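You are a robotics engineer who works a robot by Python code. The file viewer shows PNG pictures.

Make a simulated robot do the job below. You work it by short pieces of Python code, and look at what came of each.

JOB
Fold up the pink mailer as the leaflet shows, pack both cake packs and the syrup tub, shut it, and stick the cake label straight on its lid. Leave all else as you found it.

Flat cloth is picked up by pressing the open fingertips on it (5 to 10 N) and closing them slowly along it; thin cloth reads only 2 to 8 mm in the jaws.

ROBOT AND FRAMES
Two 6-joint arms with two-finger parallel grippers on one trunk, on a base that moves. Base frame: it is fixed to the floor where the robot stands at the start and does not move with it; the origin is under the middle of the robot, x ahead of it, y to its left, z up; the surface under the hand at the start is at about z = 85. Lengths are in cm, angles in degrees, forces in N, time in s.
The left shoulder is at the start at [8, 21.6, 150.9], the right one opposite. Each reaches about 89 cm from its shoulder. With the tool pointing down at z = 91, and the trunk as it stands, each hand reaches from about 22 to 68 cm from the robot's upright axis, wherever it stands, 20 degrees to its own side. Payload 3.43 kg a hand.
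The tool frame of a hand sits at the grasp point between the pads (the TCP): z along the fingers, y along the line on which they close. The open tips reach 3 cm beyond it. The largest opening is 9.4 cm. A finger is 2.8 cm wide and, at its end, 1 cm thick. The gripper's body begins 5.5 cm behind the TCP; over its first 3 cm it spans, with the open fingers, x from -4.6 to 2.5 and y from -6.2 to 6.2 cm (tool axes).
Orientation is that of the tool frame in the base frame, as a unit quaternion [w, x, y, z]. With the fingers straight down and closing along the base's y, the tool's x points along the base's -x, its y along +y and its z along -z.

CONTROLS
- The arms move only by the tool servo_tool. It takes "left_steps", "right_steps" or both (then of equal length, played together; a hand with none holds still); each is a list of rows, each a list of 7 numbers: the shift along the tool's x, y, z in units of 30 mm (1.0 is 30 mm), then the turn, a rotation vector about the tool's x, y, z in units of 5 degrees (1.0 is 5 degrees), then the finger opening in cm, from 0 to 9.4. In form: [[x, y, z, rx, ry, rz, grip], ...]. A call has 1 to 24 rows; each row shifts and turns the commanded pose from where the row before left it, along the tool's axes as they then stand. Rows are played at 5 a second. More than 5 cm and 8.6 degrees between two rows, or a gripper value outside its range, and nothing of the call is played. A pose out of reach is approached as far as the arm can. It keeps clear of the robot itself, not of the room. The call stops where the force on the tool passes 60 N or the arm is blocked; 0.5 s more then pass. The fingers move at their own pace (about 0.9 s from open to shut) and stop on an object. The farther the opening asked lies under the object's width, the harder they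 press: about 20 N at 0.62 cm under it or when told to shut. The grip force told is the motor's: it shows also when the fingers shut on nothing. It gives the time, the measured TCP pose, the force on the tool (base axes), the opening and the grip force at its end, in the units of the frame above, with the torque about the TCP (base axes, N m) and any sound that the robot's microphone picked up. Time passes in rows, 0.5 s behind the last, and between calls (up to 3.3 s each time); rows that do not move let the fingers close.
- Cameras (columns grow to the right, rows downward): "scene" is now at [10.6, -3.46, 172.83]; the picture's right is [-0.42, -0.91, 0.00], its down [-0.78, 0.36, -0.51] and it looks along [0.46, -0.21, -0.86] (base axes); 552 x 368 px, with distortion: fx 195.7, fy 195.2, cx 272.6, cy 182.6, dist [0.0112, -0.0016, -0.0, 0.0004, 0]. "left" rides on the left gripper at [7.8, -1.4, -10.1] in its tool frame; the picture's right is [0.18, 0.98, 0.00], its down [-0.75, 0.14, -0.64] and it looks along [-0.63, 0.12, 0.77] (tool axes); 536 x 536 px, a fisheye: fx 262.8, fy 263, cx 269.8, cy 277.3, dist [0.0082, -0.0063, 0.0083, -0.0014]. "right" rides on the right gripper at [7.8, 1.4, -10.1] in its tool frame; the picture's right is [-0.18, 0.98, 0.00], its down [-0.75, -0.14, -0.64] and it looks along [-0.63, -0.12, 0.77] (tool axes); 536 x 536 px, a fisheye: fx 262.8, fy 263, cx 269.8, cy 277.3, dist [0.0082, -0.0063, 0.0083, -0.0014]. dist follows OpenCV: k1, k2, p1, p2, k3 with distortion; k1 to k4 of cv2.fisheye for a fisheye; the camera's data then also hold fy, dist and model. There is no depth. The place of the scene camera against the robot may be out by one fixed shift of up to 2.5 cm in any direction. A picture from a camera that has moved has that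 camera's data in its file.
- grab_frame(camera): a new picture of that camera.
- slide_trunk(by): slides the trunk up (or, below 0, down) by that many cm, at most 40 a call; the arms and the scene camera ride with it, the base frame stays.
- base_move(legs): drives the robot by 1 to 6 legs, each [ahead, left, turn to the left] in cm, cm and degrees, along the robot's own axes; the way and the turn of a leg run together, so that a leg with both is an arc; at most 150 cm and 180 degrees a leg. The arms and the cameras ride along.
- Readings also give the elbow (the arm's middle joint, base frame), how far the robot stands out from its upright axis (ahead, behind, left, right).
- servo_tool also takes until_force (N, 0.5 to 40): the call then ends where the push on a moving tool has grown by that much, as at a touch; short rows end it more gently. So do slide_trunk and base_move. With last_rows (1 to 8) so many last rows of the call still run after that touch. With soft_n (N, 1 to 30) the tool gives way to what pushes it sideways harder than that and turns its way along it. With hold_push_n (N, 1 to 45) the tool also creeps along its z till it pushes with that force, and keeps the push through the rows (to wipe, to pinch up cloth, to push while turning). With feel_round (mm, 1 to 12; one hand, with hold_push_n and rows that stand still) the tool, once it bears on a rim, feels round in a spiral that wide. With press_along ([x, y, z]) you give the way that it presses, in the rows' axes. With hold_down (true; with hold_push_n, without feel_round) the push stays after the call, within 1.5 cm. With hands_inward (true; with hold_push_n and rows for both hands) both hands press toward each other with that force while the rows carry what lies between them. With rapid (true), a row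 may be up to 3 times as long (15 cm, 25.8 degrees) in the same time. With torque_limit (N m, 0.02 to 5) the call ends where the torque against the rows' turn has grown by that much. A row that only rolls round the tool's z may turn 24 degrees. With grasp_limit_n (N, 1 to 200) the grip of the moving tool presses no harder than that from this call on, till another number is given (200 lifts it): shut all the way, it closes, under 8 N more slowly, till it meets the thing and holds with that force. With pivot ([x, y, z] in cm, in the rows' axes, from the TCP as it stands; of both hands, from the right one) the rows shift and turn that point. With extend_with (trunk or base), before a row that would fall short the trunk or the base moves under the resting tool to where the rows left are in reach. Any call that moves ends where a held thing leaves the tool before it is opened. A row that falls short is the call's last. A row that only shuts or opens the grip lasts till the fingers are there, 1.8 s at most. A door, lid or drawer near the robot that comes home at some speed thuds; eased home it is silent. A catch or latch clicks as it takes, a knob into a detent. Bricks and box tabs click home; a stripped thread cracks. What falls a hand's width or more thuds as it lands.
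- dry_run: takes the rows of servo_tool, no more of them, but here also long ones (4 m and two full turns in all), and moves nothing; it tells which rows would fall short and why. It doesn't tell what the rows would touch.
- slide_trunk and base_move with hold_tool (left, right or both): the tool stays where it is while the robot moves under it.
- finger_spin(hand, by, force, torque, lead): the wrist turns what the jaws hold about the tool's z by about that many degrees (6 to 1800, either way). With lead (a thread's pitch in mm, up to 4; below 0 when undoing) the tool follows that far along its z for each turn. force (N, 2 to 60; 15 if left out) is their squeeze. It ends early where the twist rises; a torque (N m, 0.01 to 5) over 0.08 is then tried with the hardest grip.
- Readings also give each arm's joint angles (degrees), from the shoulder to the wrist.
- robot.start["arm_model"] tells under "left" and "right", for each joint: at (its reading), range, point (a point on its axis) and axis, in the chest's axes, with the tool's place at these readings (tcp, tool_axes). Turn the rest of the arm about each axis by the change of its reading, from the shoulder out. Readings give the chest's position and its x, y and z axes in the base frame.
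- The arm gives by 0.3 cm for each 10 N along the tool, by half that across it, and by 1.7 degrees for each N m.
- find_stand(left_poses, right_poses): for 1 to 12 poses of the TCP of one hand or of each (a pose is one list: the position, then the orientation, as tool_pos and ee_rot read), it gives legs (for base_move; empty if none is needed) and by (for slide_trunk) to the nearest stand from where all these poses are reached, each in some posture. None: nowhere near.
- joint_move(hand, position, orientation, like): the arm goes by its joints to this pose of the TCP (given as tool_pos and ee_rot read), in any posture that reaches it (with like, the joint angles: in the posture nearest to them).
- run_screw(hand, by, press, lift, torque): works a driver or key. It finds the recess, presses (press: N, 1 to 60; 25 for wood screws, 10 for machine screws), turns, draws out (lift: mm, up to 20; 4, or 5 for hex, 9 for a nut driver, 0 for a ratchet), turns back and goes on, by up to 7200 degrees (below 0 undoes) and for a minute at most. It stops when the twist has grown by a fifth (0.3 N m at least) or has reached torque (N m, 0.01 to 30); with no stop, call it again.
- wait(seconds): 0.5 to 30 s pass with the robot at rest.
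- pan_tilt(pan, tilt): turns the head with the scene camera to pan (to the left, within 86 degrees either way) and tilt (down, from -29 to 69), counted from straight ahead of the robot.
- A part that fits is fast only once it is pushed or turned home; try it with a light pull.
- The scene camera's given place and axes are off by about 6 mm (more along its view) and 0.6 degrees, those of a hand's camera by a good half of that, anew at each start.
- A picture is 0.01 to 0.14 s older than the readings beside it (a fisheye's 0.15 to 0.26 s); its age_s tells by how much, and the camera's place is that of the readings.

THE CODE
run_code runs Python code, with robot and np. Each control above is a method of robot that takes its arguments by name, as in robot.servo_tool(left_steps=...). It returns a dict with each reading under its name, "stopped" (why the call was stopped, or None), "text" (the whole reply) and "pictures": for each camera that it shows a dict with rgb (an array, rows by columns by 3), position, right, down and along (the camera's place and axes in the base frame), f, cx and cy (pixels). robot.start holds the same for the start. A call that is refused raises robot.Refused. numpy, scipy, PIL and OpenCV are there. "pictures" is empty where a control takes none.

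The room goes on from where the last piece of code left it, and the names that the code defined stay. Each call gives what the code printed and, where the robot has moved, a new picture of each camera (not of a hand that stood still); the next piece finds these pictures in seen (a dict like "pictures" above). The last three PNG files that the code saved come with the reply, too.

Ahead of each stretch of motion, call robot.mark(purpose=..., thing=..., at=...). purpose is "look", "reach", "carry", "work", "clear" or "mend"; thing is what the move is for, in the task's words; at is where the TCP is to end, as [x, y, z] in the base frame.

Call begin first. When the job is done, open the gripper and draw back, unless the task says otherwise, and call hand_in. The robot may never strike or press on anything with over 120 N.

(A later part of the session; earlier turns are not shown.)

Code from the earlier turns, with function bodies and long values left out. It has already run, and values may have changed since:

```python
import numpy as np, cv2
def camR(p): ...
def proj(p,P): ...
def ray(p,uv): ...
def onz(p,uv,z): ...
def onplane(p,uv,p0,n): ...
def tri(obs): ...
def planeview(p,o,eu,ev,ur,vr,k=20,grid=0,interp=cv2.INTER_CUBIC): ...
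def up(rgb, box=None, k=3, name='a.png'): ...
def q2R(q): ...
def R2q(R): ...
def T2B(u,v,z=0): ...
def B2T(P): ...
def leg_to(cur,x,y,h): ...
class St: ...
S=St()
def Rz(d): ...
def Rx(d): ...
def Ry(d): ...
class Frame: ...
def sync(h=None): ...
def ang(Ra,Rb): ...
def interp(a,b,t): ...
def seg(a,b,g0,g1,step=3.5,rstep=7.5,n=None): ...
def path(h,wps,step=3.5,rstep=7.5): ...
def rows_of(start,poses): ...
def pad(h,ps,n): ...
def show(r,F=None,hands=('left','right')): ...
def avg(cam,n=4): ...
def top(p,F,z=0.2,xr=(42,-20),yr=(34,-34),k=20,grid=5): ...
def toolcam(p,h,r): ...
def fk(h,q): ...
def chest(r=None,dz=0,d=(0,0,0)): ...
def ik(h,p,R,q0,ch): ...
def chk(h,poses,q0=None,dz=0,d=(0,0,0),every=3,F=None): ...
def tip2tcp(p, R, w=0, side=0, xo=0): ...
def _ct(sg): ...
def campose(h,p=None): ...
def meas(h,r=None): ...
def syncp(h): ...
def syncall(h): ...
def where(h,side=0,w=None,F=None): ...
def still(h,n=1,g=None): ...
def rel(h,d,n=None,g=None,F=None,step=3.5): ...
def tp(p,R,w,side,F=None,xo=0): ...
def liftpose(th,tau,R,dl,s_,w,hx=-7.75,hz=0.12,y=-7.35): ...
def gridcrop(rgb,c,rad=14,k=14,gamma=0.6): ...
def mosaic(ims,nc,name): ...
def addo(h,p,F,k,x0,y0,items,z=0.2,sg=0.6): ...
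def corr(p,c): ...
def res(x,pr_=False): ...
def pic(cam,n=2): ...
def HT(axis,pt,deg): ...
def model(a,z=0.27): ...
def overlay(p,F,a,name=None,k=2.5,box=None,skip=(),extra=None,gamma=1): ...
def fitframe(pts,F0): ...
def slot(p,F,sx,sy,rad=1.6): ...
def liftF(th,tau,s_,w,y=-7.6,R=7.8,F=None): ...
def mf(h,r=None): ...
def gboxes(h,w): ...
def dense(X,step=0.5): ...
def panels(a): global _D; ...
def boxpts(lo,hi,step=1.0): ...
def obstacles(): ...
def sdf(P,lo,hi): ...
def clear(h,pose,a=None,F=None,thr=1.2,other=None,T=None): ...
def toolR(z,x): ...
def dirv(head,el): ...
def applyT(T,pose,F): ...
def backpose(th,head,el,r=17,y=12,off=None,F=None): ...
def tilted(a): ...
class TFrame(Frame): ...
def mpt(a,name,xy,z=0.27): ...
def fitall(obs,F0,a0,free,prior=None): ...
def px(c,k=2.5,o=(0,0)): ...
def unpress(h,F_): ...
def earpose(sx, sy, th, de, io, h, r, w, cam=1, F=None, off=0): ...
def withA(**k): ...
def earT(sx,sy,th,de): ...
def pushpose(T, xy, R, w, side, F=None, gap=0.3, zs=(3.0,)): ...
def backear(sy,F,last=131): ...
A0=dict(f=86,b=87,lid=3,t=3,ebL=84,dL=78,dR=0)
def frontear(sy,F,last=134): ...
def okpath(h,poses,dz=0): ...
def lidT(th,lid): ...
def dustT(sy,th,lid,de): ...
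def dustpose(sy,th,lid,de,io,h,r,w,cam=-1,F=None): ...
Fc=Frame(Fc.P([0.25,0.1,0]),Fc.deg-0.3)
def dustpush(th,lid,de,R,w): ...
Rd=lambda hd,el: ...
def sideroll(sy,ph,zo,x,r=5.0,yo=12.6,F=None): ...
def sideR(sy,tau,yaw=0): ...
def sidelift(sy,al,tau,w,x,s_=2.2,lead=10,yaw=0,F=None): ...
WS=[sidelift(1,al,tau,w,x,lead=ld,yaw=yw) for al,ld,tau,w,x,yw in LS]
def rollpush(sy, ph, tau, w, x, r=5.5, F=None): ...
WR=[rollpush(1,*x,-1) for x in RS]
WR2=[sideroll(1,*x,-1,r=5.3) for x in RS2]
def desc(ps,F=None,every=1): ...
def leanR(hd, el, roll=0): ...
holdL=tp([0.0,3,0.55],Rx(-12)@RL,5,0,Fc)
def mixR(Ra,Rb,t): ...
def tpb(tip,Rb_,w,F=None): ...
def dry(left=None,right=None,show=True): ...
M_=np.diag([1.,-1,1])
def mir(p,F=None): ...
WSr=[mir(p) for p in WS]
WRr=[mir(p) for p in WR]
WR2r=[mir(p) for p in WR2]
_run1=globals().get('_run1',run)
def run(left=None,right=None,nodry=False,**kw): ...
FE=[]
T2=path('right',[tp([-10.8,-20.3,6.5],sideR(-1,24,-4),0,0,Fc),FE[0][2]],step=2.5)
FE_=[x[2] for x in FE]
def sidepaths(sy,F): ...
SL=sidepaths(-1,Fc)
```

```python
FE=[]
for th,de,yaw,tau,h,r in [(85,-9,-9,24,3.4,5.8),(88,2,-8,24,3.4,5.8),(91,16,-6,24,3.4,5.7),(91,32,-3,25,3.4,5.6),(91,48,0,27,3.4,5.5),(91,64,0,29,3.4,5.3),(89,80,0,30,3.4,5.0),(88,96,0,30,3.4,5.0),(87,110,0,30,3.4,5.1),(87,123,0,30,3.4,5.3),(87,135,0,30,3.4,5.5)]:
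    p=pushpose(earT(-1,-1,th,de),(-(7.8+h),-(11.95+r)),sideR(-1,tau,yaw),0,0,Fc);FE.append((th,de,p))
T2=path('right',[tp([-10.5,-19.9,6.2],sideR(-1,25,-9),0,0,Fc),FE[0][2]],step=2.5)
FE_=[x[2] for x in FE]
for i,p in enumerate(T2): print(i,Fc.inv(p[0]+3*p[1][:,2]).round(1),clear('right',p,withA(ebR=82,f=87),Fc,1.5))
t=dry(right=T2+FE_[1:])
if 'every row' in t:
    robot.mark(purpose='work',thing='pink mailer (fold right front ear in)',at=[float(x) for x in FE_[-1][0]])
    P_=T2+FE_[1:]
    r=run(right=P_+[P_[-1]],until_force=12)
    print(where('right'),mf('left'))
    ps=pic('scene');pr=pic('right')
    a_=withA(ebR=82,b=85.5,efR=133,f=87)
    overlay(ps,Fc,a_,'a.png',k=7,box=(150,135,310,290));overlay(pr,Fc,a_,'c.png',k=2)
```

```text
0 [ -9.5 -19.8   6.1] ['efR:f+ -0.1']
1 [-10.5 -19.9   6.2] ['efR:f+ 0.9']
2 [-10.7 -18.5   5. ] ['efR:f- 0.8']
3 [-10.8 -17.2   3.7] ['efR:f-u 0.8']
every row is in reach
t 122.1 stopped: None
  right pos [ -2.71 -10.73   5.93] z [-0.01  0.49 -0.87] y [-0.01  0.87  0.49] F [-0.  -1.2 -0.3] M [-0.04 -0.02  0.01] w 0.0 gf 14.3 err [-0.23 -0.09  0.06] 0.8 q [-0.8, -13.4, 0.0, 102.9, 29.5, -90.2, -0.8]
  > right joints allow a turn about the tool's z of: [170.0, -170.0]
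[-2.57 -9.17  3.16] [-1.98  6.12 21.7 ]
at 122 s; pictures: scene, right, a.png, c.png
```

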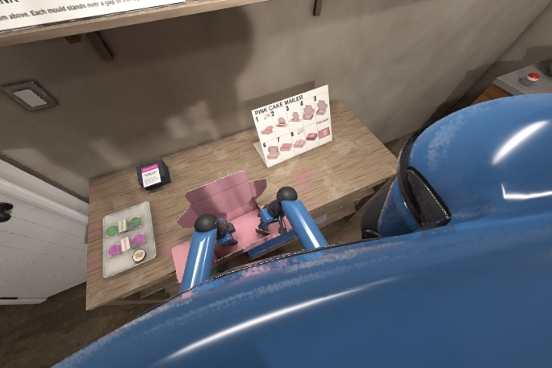

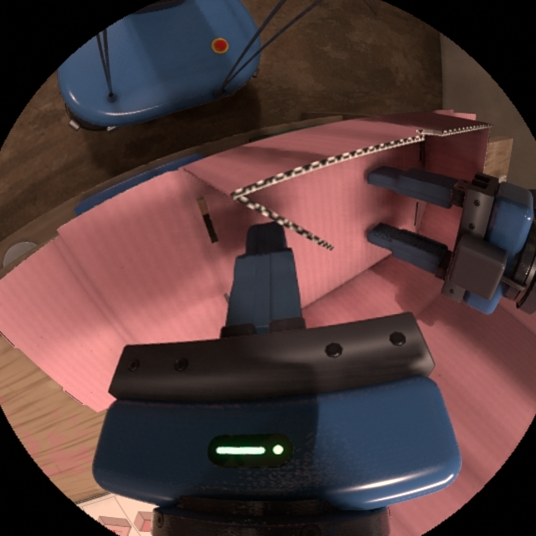

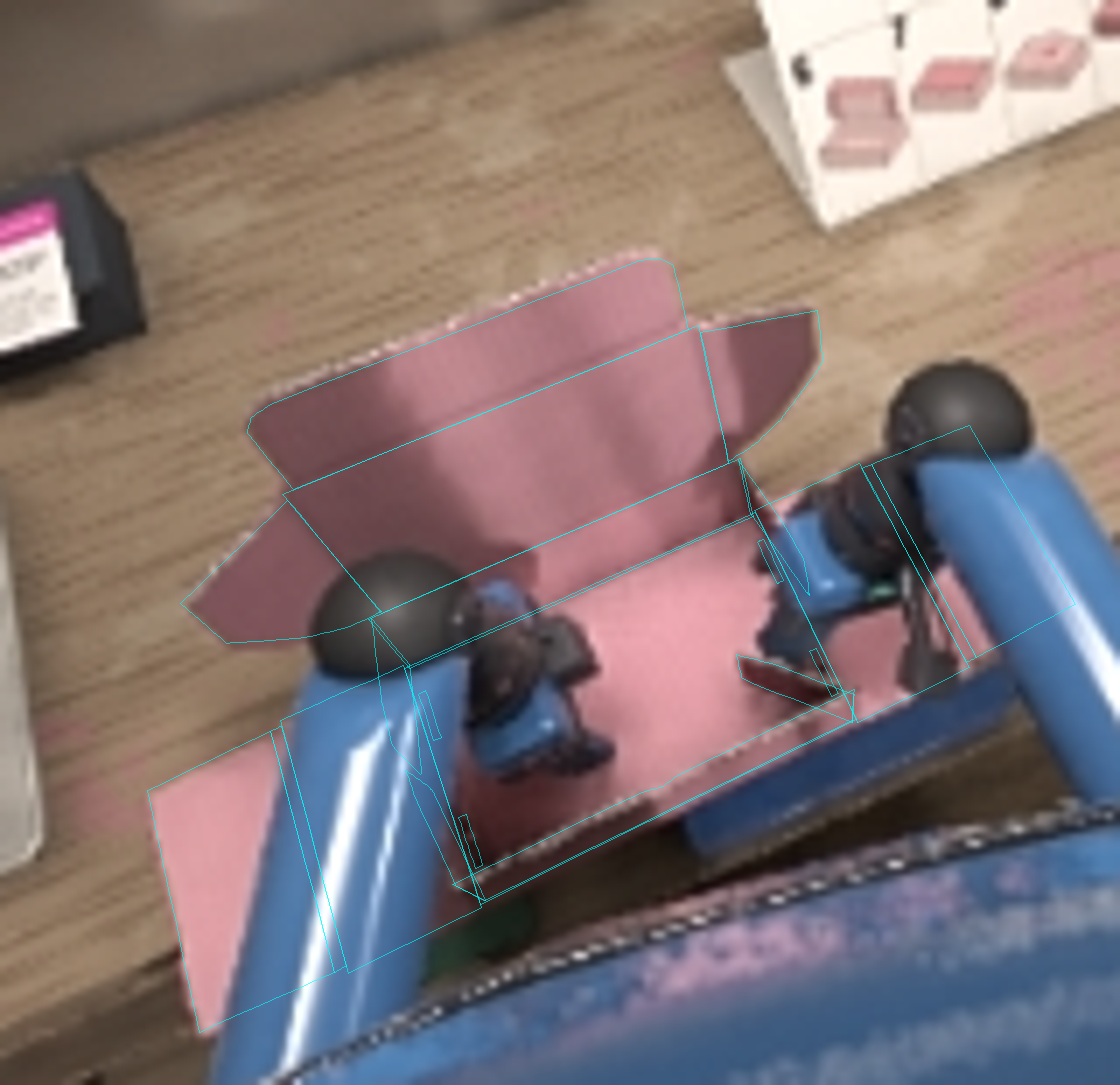

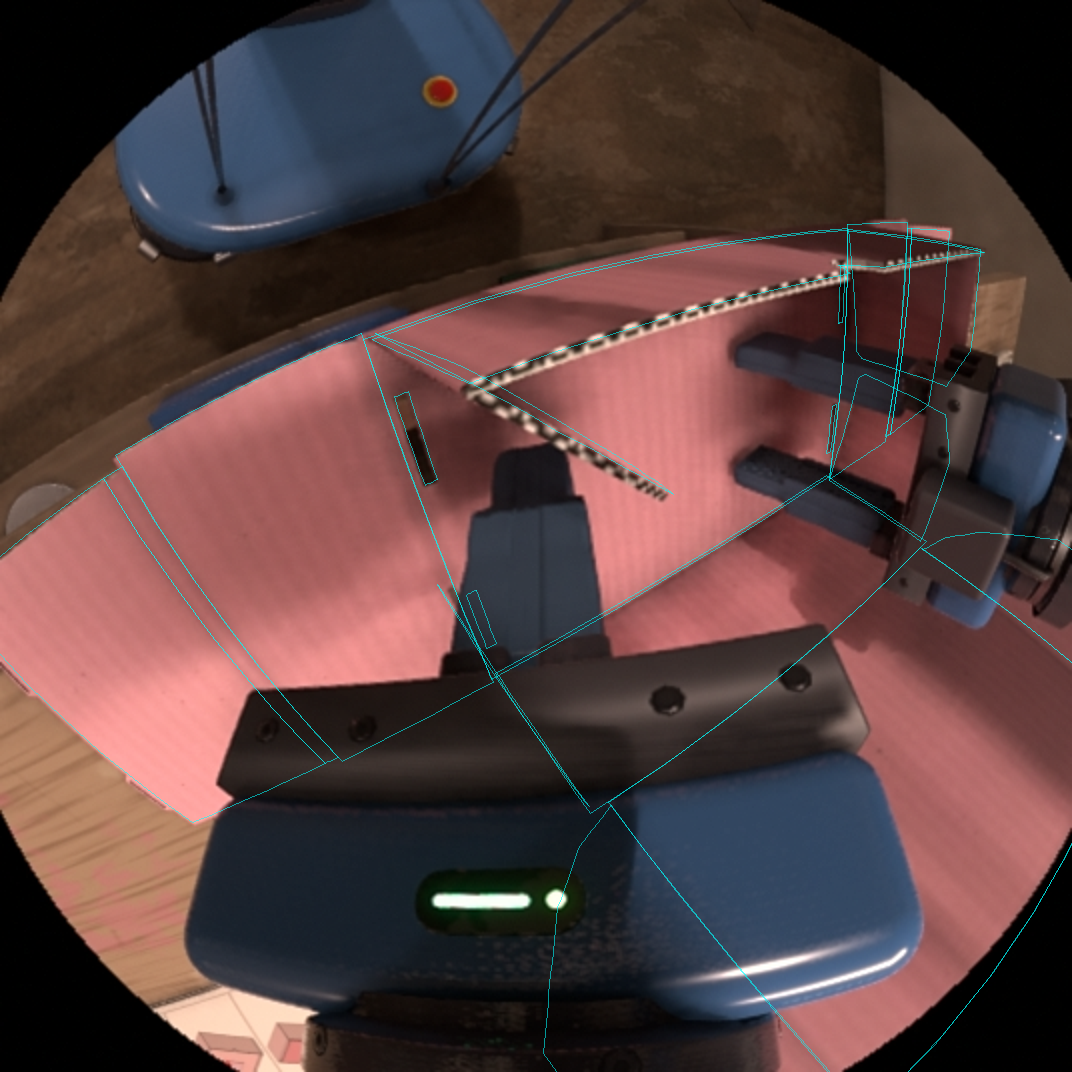

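```python
A0.update(ebR=83,efR=83,b=85,f=86)
def sidepaths(sy,F):
    L=[]
    for al,lead,tau,w,x,yaw in [(0,0,40,0,-6.3,24),(7,5,38,0,-6.2,21),(17,9,35,0,-5.4,15),(28,10,32,0,-4.3,10),(39,8,30,2,-3.2,7),(51,6,28,4,-2.2,5),(63,5,28,6,-1.5,4),(76,5,28,7,-1.2,3),(87,6,29,7,-1,1)]:
        L.append((al,lead,sidelift(sy,al,tau,w,x,2.2,lead,yaw,F)))
    return L
SL=sidepaths(-1,Fc);R0=Fc.R.T@SL[0][2][1]
T3=path('right',[tp([-3,-14,4.3],sideR(-1,30,2),0,0,Fc),tp([-4.8,-24,4],sideR(-1,34,12),0,0,Fc),tp([-6.8,-31,2.3],sideR(-1,38,22),0,0,Fc),tp([-7,-31,-1.8],R0,0,0,Fc),tp([-6.7,-28.4,-2.9],R0,0,0,Fc)],step=3.2)
for i,p in enumerate(T3): print(i,Fc.inv(p[0]+3*p[1][:,2]).round(1),clear('right',p,A0,Fc,1.5))
for al,lead,p in SL: print(al,Fc.inv(p[0]+3*p[1][:,2]).round(1),clear('right',p,withA(oR=al,iR=lead),Fc,1.5,other=holdL))
q=chk('right',T3+[x[2] for x in SL],every=2)
t=dry(right=T3+[x[2] for x in SL])
# clearance of the rising panel to the lid's dust flap and to the left hand
from scipy.spatial import cKDTree
def pclear(a,n1,others):
    Pn=panels(a);t=cKDTree(np.vstack([Pn[k] for k in n1]));return {o:round(float(t.query(Pn[o])[0].min()-0.3),2) for o in others}
for al,ph in [(60,5),(70,5),(80,5),(90,5),(90,25),(90,45),(90,70),(90,90),(90,120),(90,150),(90,175)]:
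    a_=withA(oR=al,iR=ph,ebR=max(83,90*(al>85)),efR=max(83,90*(al>85)));print(al,ph,pclear(a_,['iR'],['dR','lid','b','f','ebR']),clear('left',holdL,a_,Fc,2.5))
```

```text
0 [ -2.7 -11.6   3.8] ['efR:f+u -0.9']
1 [ -3.  -14.    4.3] ['efR:f+ 0.3']
2 [ -3.5 -16.5   4.2] []
3 [ -3.9 -19.    4.1] []
4 [ -4.4 -21.5   4.1] []
5 [ -4.8 -24.    4. ] []
6 [ -5.5 -26.3   3.4] []
7 [ -6.1 -28.7   2.9] []
8 [ -6.8 -31.    2.3] []
9 [ -6.9 -31.    0.2] []
10 [ -7.  -31.   -1.8] []
11 [ -6.7 -28.4  -2.9] ['table:f+ 1.5', 'iR:f+u 0.3']
0 [ -6.6 -27.8  -2.5] ['table:f+ 1.4', 'iR:f+ -0.1']
7 [ -6.5 -27.7   0.1] ['table:f+ 1.4', 'iR:f+ -0.0']
17 [ -5.6 -27.    3.2] ['iR:f+ -0.0']
28 [ -4.4 -25.7   6.1] ['iR:f+ 0.1']
39 [ -3.4 -24.9   7.9] ['iR:f+ 0.1']
51 [ -2.4 -23.6   9.6] ['iR:f+ 0.1']
63 [ -1.7 -22.   10.8] ['iR:f+ 0.2']
76 [ -1.4 -19.4  11.6] ['iR:f+ 0.2']
87 [ -1.1 -16.6  11.9] ['iR:f+ 0.2']
0 [  5. -14. 104.  30. -93.  -4.] e0.00 mg22 dq5 elb [-35. -20.  28.] wr [ -3. -23.  24.] 
2 [ 16. -15. 105.  30. -97. -11.] e0.00 mg18 dq6 elb [-35. -19.  28.] wr [ -4. -29.  24.] 
4 [  29.  -14.  104.   31. -101.  -18.] e0.00 mg14 dq6 elb [-34. -18.  28.] wr [ -6. -34.  24.] 
6 [  42.  -12.  100.   32. -103.  -24.] e0.00 mg12 dq6 elb [-32. -18.  28.] wr [ -9. -39.  23.] 
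8 [  53.   -9.   94.   33. -105.  -29.] e0.00 mg10 dq5 elb [-31. -19.  27.] wr [-12. -44.  21.] 
10 [ 55.  -7.  83.  33. -99. -34.] e0.00 mg16 dq5 elb [-30. -20.  27.] wr [-13. -45.  16.] 
12 [ 50. -10.  85.  35. -95. -31.] e0.00 mg20 dq2 elb [-31. -18.  27.] wr [-13. -42.  16.] 
14 [  42.  -11.   99.   31. -104.  -25.] e0.00 mg11 dq7 elb [-32. -18.  27.] wr [ -9. -40.  22.] 
16 [  32.  -10.  108.   29. -110.  -19.] e0.00 mg5 dq4 elb [-32. -19.  27.] wr [ -5. -37.  28.] 
18 [  24.   -9.  113.   28. -112.  -12.] e0.00 mg3 dq4 elb [-31. -20.  27.] wr [ -3. -33.  32.] 
20 [  14.  -10.  115.   30. -110.   -4.] e0.00 mg5 dq5 elb [-32. -20.  27.] wr [ -1. -28.  32.] 
every row is in reach
60 5 {'dR': 2.0, 'lid': 5.11, 'b': 4.3, 'f': 4.28, 'ebR': 3.39} ['table:f- 0.3', 'base:f+ -0.0', 'f:body 1.9', 'b:body 2.1', 'lid:body2 2.0']
70 5 {'dR': 0.98, 'lid': 3.76, 'b': 2.99, 'f': 2.96, 'ebR': 2.24} ['table:f- 0.3', 'base:f+ -0.0', 'f:body 1.9', 'b:body 2.1', 'lid:body2 2.0']
80 5 {'dR': 0.72, 'lid': 2.38, 'b': 1.72, 'f': 1.69, 'ebR': 1.02} ['table:f- 0.3', 'base:f+ -0.0', 'f:body 1.9', 'b:body 2.1', 'lid:body2 2.0']
90 5 {'dR': 0.64, 'lid': 1.08, 'b': 0.87, 'f': 0.83, 'ebR': 0.61} ['table:f- 0.3', 'base:f+ -0.0', 'f:body 1.9', 'b:body 2.1', 'lid:body2 2.0']
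90 25 {'dR': 0.64, 'lid': 0.81, 'b': 0.84, 'f': 0.8, 'ebR': 0.57} ['table:f- 0.3', 'base:f+ -0.0', 'f:body 1.9', 'b:body 2.1', 'lid:body2 2.0']
90 45 {'dR': 0.64, 'lid': 0.72, 'b': 0.82, 'f': 0.77, 'ebR': 0.53} ['table:f- 0.3', 'base:f+ -0.0', 'f:body 1.9', 'b:body 2.1', 'lid:body2 2.0']
90 70 {'dR': 0.63, 'lid': 0.67, 'b': 0.78, 'f': 0.72, 'ebR': 0.47} ['table:f- 0.3', 'base:f+ -0.0', 'f:body 1.9', 'b:body 2.1', 'lid:body2 2.0']
90 90 {'dR': 0.63, 'lid': 0.64, 'b': 0.73, 'f': 0.66, 'ebR': 0.42} ['table:f- 0.3', 'base:f+ -0.0', 'f:body 1.9', 'b:body 2.1', 'lid:body2 2.0']
90 120 {'dR': 0.61, 'lid': 0.62, 'b': 0.6, 'f': 0.48, 'ebR': 0.34} ['table:f- 0.3', 'base:f+ -0.0', 'f:body 1.9', 'b:body 2.1', 'lid:body2 2.0']
90 150 {'dR': 0.62, 'lid': 0.63, 'b': 0.36, 'f': 0.32, 'ebR': 0.26} ['table:f- 0.3', 'base:f+ -0.0', 'f:body 1.9', 'b:body 2.1', 'lid:body2 2.0']
90 175 {'dR': 0.64, 'lid': 0.66, 'b': 0.26, 'f': 0.25, 'ebR': 0.19} ['table:f- 0.3', 'base:f+ -0.0', 'f:body 1.9', 'b:body 2.1', 'lid:body2 2.0']
at 122 s; pictures: scene
```

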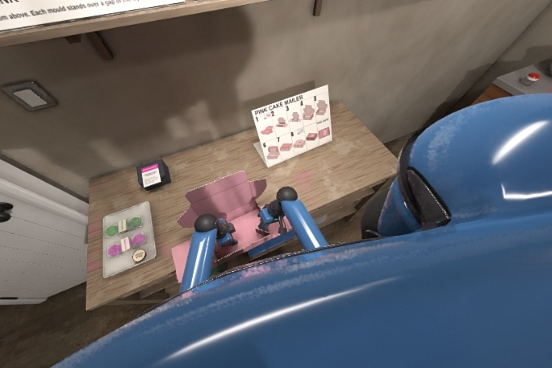

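```python
robot.mark(purpose='reach',thing='pink mailer (right side panel)',at=[float(x) for x in T3[-1][0]])
T3[-1]=tp([-6.7,-28.7,-2.9],R0,0,0,Fc)
r=run(right=T3+[T3[-1]])
print(where('right'),mf('left'))
ps=pic('scene');pr=pic('right')
overlay(ps,Fc,A0,'a.png',k=7,box=(150,135,310,290));overlay(pr,Fc,A0,'c.png',k=2)
```

```text
t 125.1 stopped: None
  right pos [ -7.51 -30.44  -0.54] z [ 0.25  0.58 -0.77] y [0.31 0.71 0.64] F [ 0.2  0.2 -0.3] M [ 0.02 -0.01  0.03] w 0.0 gf 14.0 err [-0.03  0.02  0.06] 0.7 q [51.3, -9.0, 0.0, 83.3, 33.8, -95.3, -32.2]
  > right joints allow a turn about the tool's z of: [200.0, -140.0]
[ -6.78 -28.63  -2.84] [-1.84  5.3  22.1 ]
at 125 s; pictures: scene, right, a.png, c.png
```

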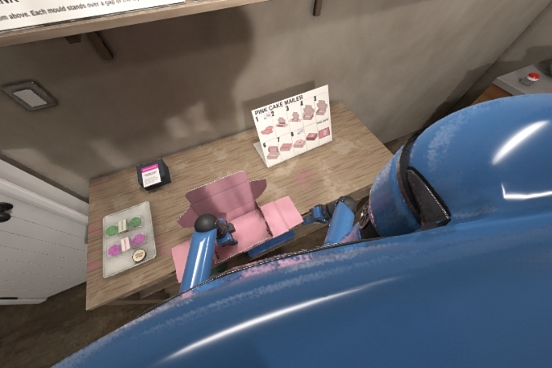

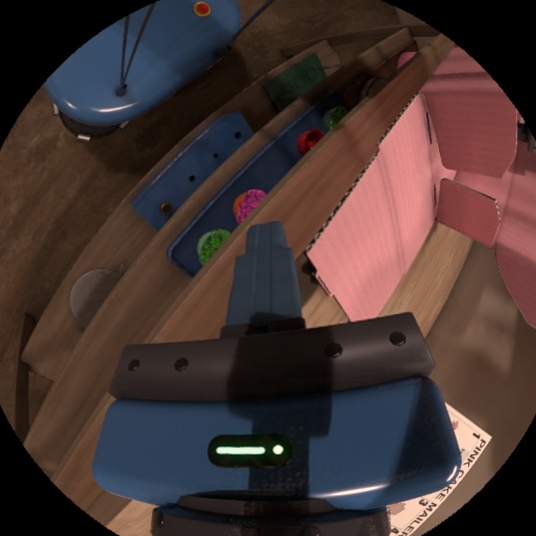

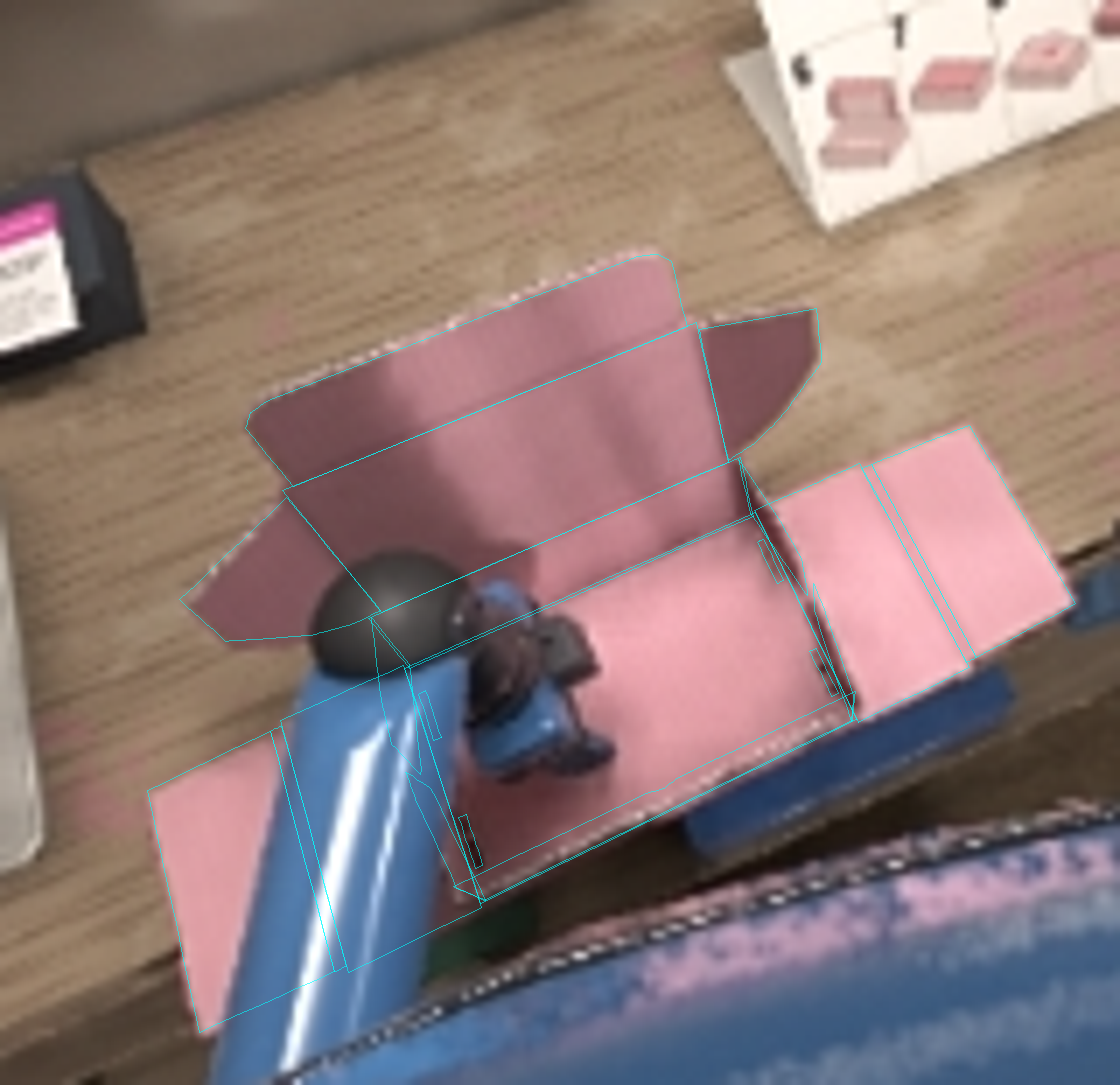

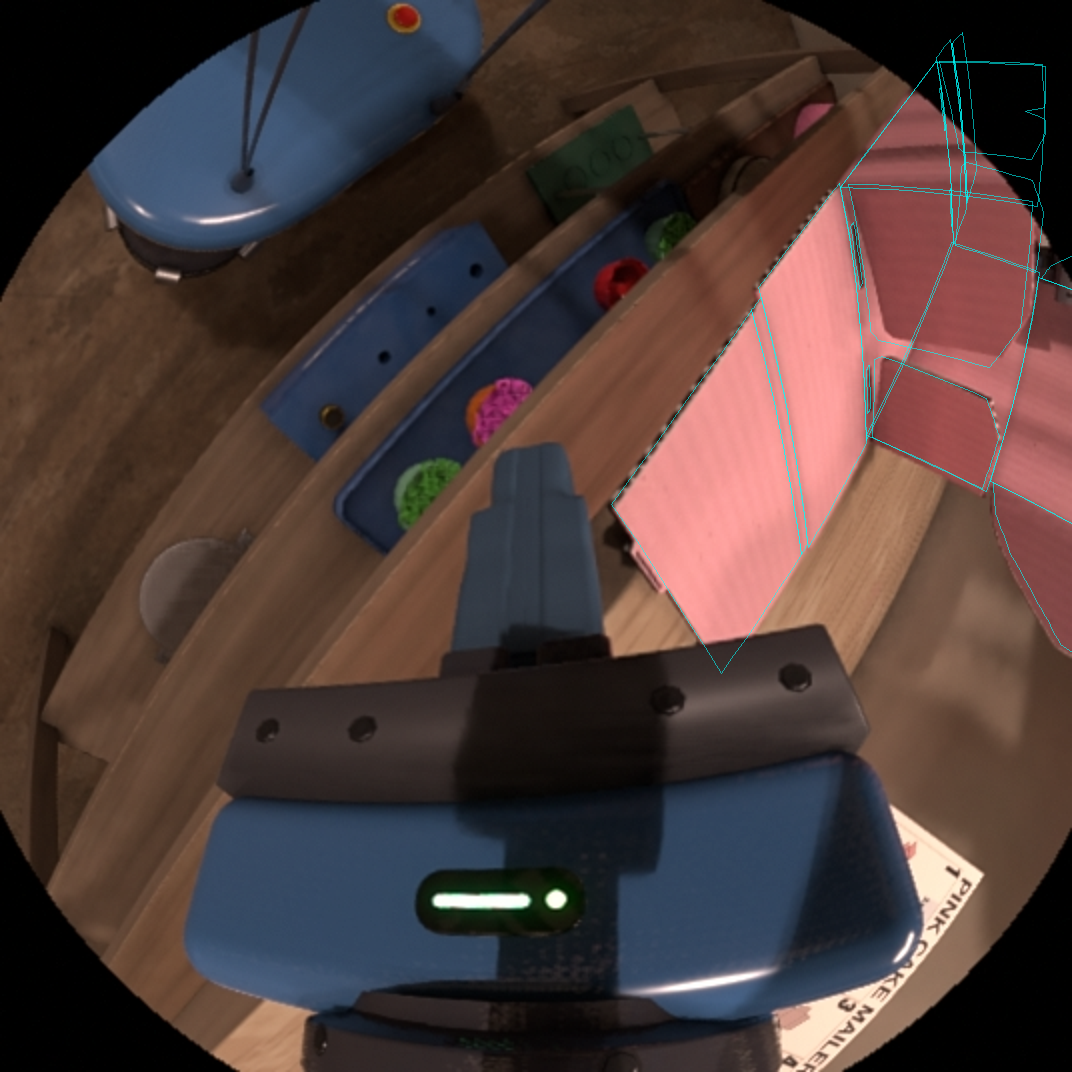

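```python
P_=path('right',[x[2] for x in SL[:6]],step=2.0)
robot.mark(purpose='work',thing='pink mailer (raise right side wall)',at=[float(x) for x in SL[-1][2][0]])
r=run(right=P_+[P_[-1]],until_force=10)
print(where('right'),mf('left'))
ps=pic('scene');pr=pic('right');a_=withA(oR=51,iR=6)
overlay(ps,Fc,a_,'a.png',k=7,box=(150,135,310,290));overlay(pr,Fc,a_,'c.png',k=2)
```

```text
t 131.8 stopped: None
  right pos [ -2.62 -25.04  12.22] z [ 0.04  0.46 -0.89] y [0.07 0.88 0.46] F [-0.4 -0.9 -0.7] M [-0.06  0.03  0.  ] w 3.95 gf 0.1 err [-0.06  0.   -0.05] 0.4 q [26.9, -9.4, 0.0, 111.5, 27.3, -111.5, -15.3]
  > right joints allow a turn about the tool's z of: [180.0, -150.0]
[ -2.56 -23.58   9.52] [-1.46  6.45 21.  ]
at 132 s; pictures: scene, right, a.png, c.png
```

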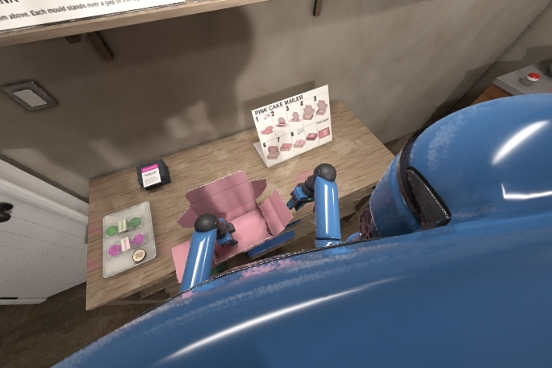

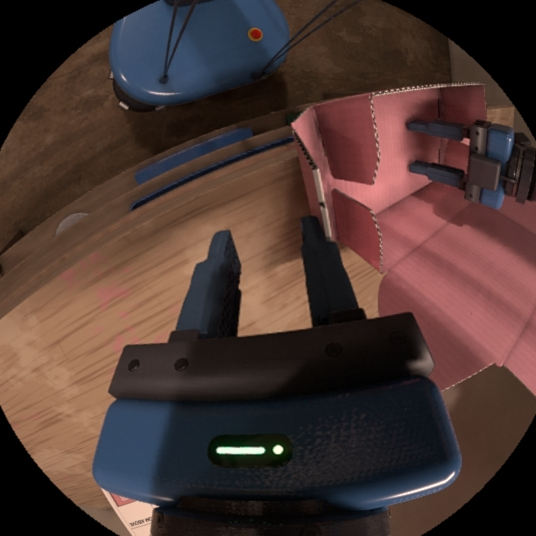

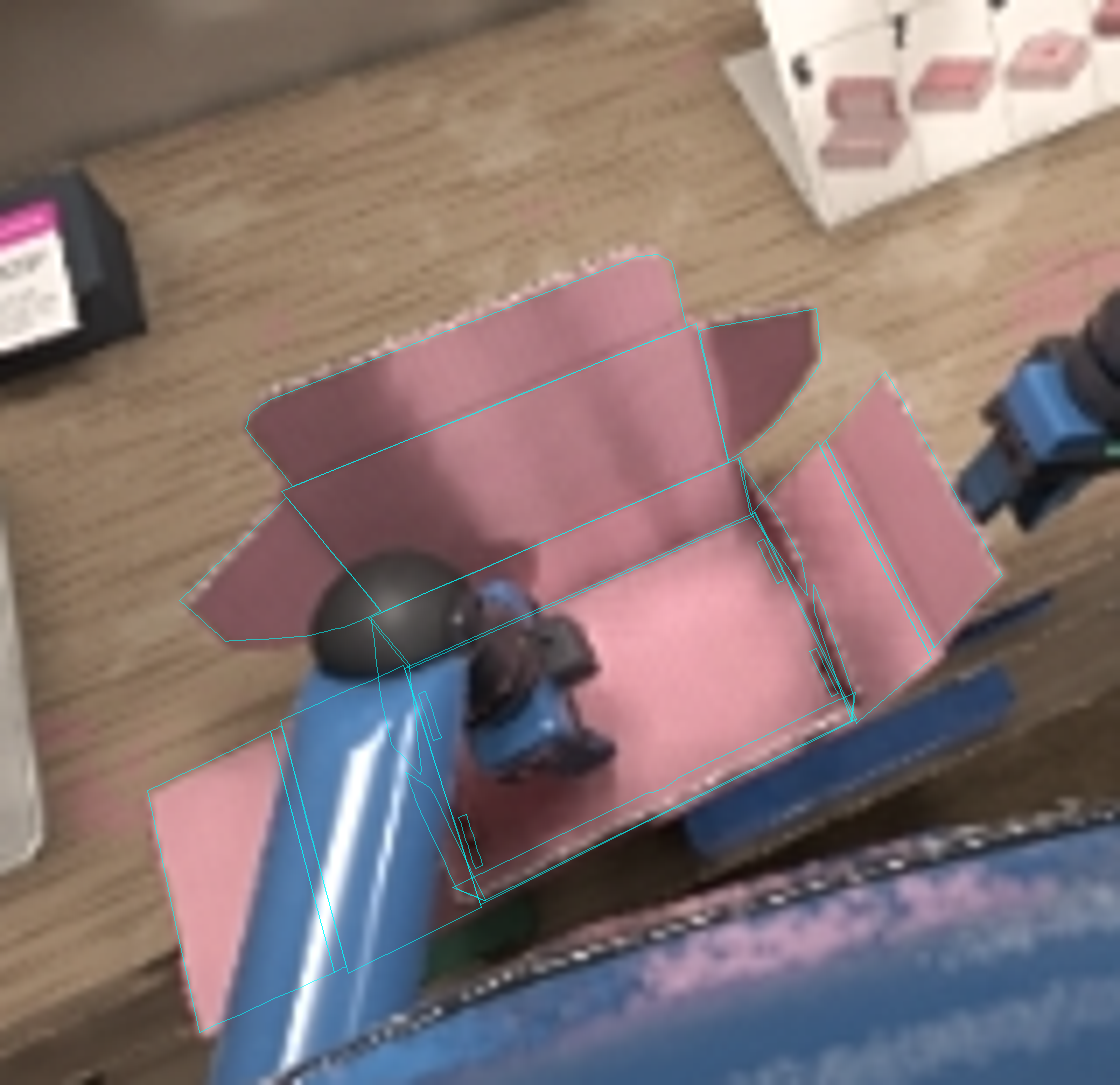

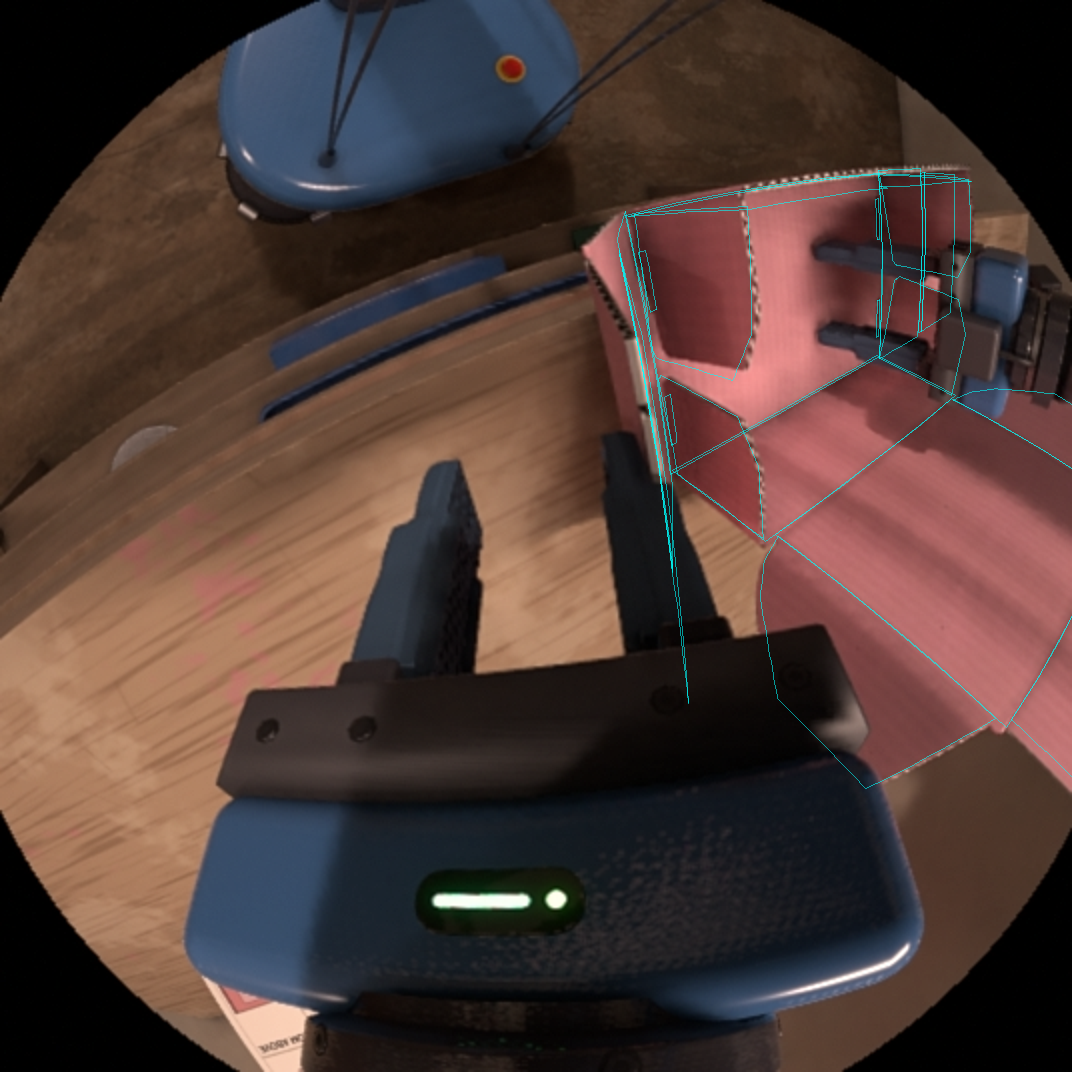

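```python
obs=[(pr,px((584,247),2),'oR',(-8,-20.1),0.1),(ps,px((942,655),7,(150,135)),'oR',(-8,-20.1),0.15),(ps,px((884,374),7,(150,135)),'iR',(7.3,-28.35),0.15),(ps,px((1000,577),7,(150,135)),'iR',(-7.3,-28.35),0.15)]
a_,_,_=fitall(obs,Fc,withA(oR=45,iR=15),['oR','iR'])
overlay(pr,Fc,a_,'c.png',k=5,box=(260,70,440,290));up(pr['rgb'],box=(260,70,440,290),k=5,name='b.png')
```

```text
{'oR': 43.66, 'iR': 21.55} res [-0.1, -0.7, 0.2, 0.3, 0.0, 0.0, 0.0, 0.1]
at 132 s; pictures: c.png, b.png
```

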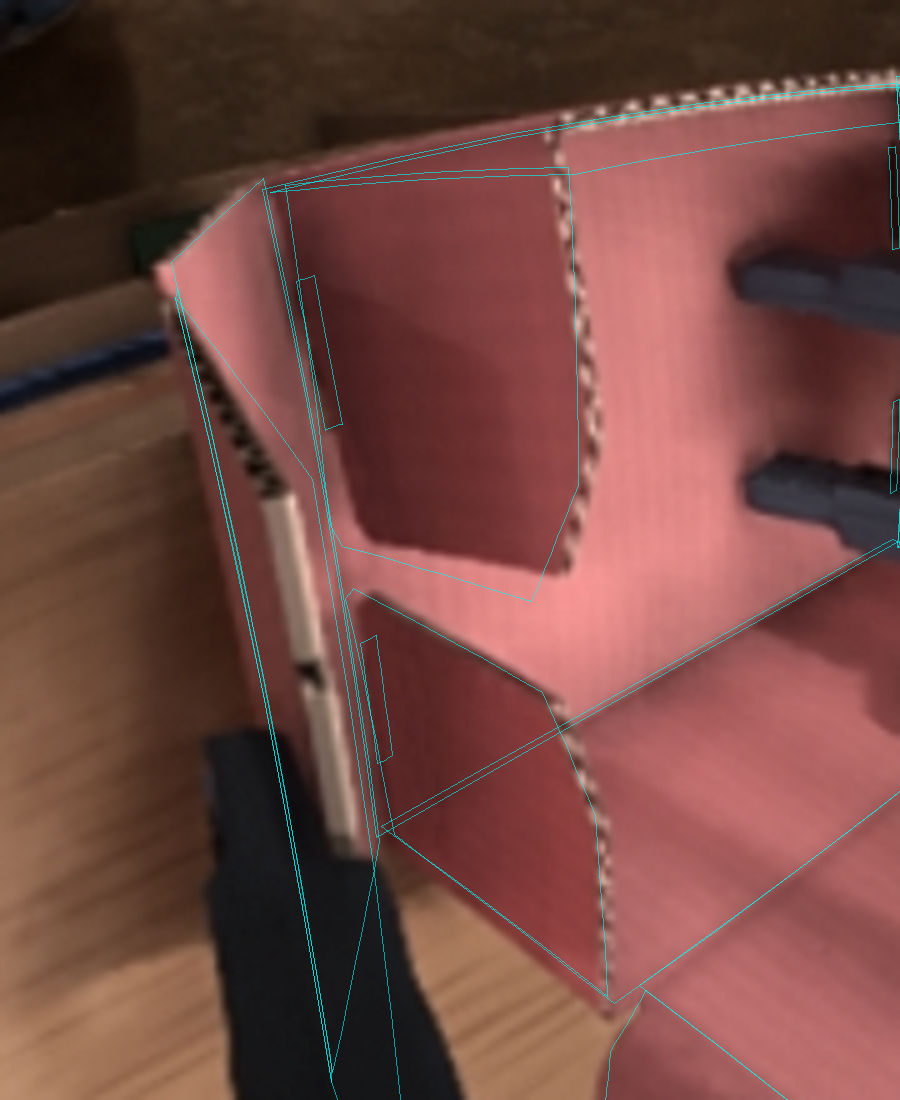

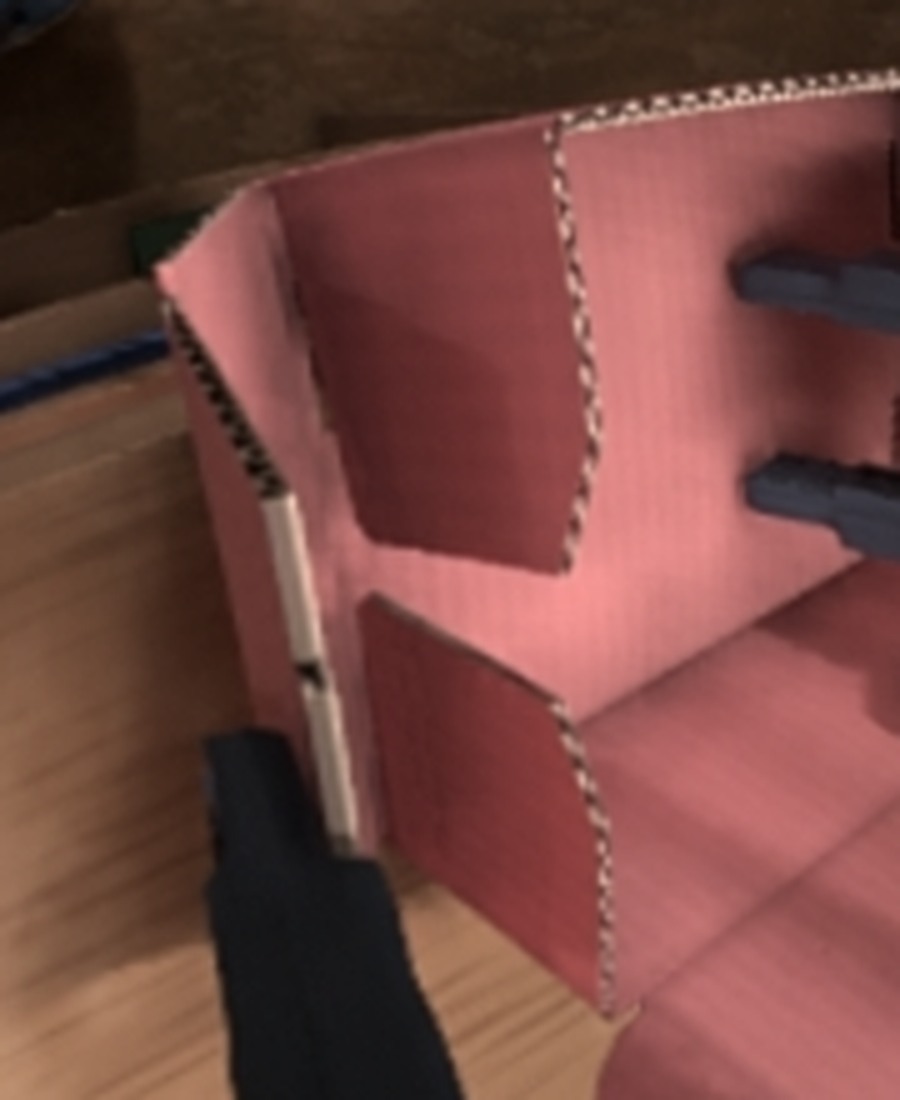

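```python
WRr=[rollpush(-1,ph,tau,7,-1,5.5,Fc) for ph,tau in ((25,30),(40,31),(55,32),(70,33),(82,33))]
desc(WRr)
P_=path('right',[x[2] for x in SL[6:]]+WRr[:2],step=2.0)
r=run(right=P_+[P_[-1]]*2,until_force=12)
print(where('right'),mf('right'),mf('left'))
ps=pic('scene');pr=pic('right');a_=withA(oR=90,iR=40,f=82,b=84.5,ebR=90,efR=90)
overlay(ps,Fc,a_,'a.png',k=7,box=(150,135,310,290));overlay(pr,Fc,a_,'c.png',k=2)
```

```text
0 tip [ -1.  -13.9  11.5] z [ 0.    0.5  -0.87] x [-1. -0.  0.] w 7
1 tip [ -1.  -12.5  10.7] z [-0.    0.52 -0.86] x [-1. -0.  0.] w 7
2 tip [ -1.  -11.1   9.7] z [ 0.    0.53 -0.85] x [-1. -0.  0.] w 7
3 tip [ -1.  -10.    8.6] z [-0.    0.54 -0.84] x [-1. -0.  0.] w 7
4 tip [-1.  -9.5  7.6] z [-0.    0.54 -0.84] x [-1. -0.  0.] w 7
t 137.1 stopped: None
  right pos [ -0.95 -14.03  13.14] z [-0.01  0.51 -0.86] y [-0.    0.86  0.51] F [-0.9 -2.3 -0.6] M [0.02 0.01 0.04] w 6.95 gf 0.1 err [ 0.05  0.03 -0.16] 0.7 q [6.6, -10.4, 0.0, 113.1, 31.6, -105.6, -0.2]
  > right joints allow a turn about the tool's z of: [170.0, -170.0]
[ -1.04 -12.47  10.48] [-0.85 -2.62 -0.01] [-0.82  5.86 21.43]
at 137 s; pictures: scene, right, a.png, c.png
```

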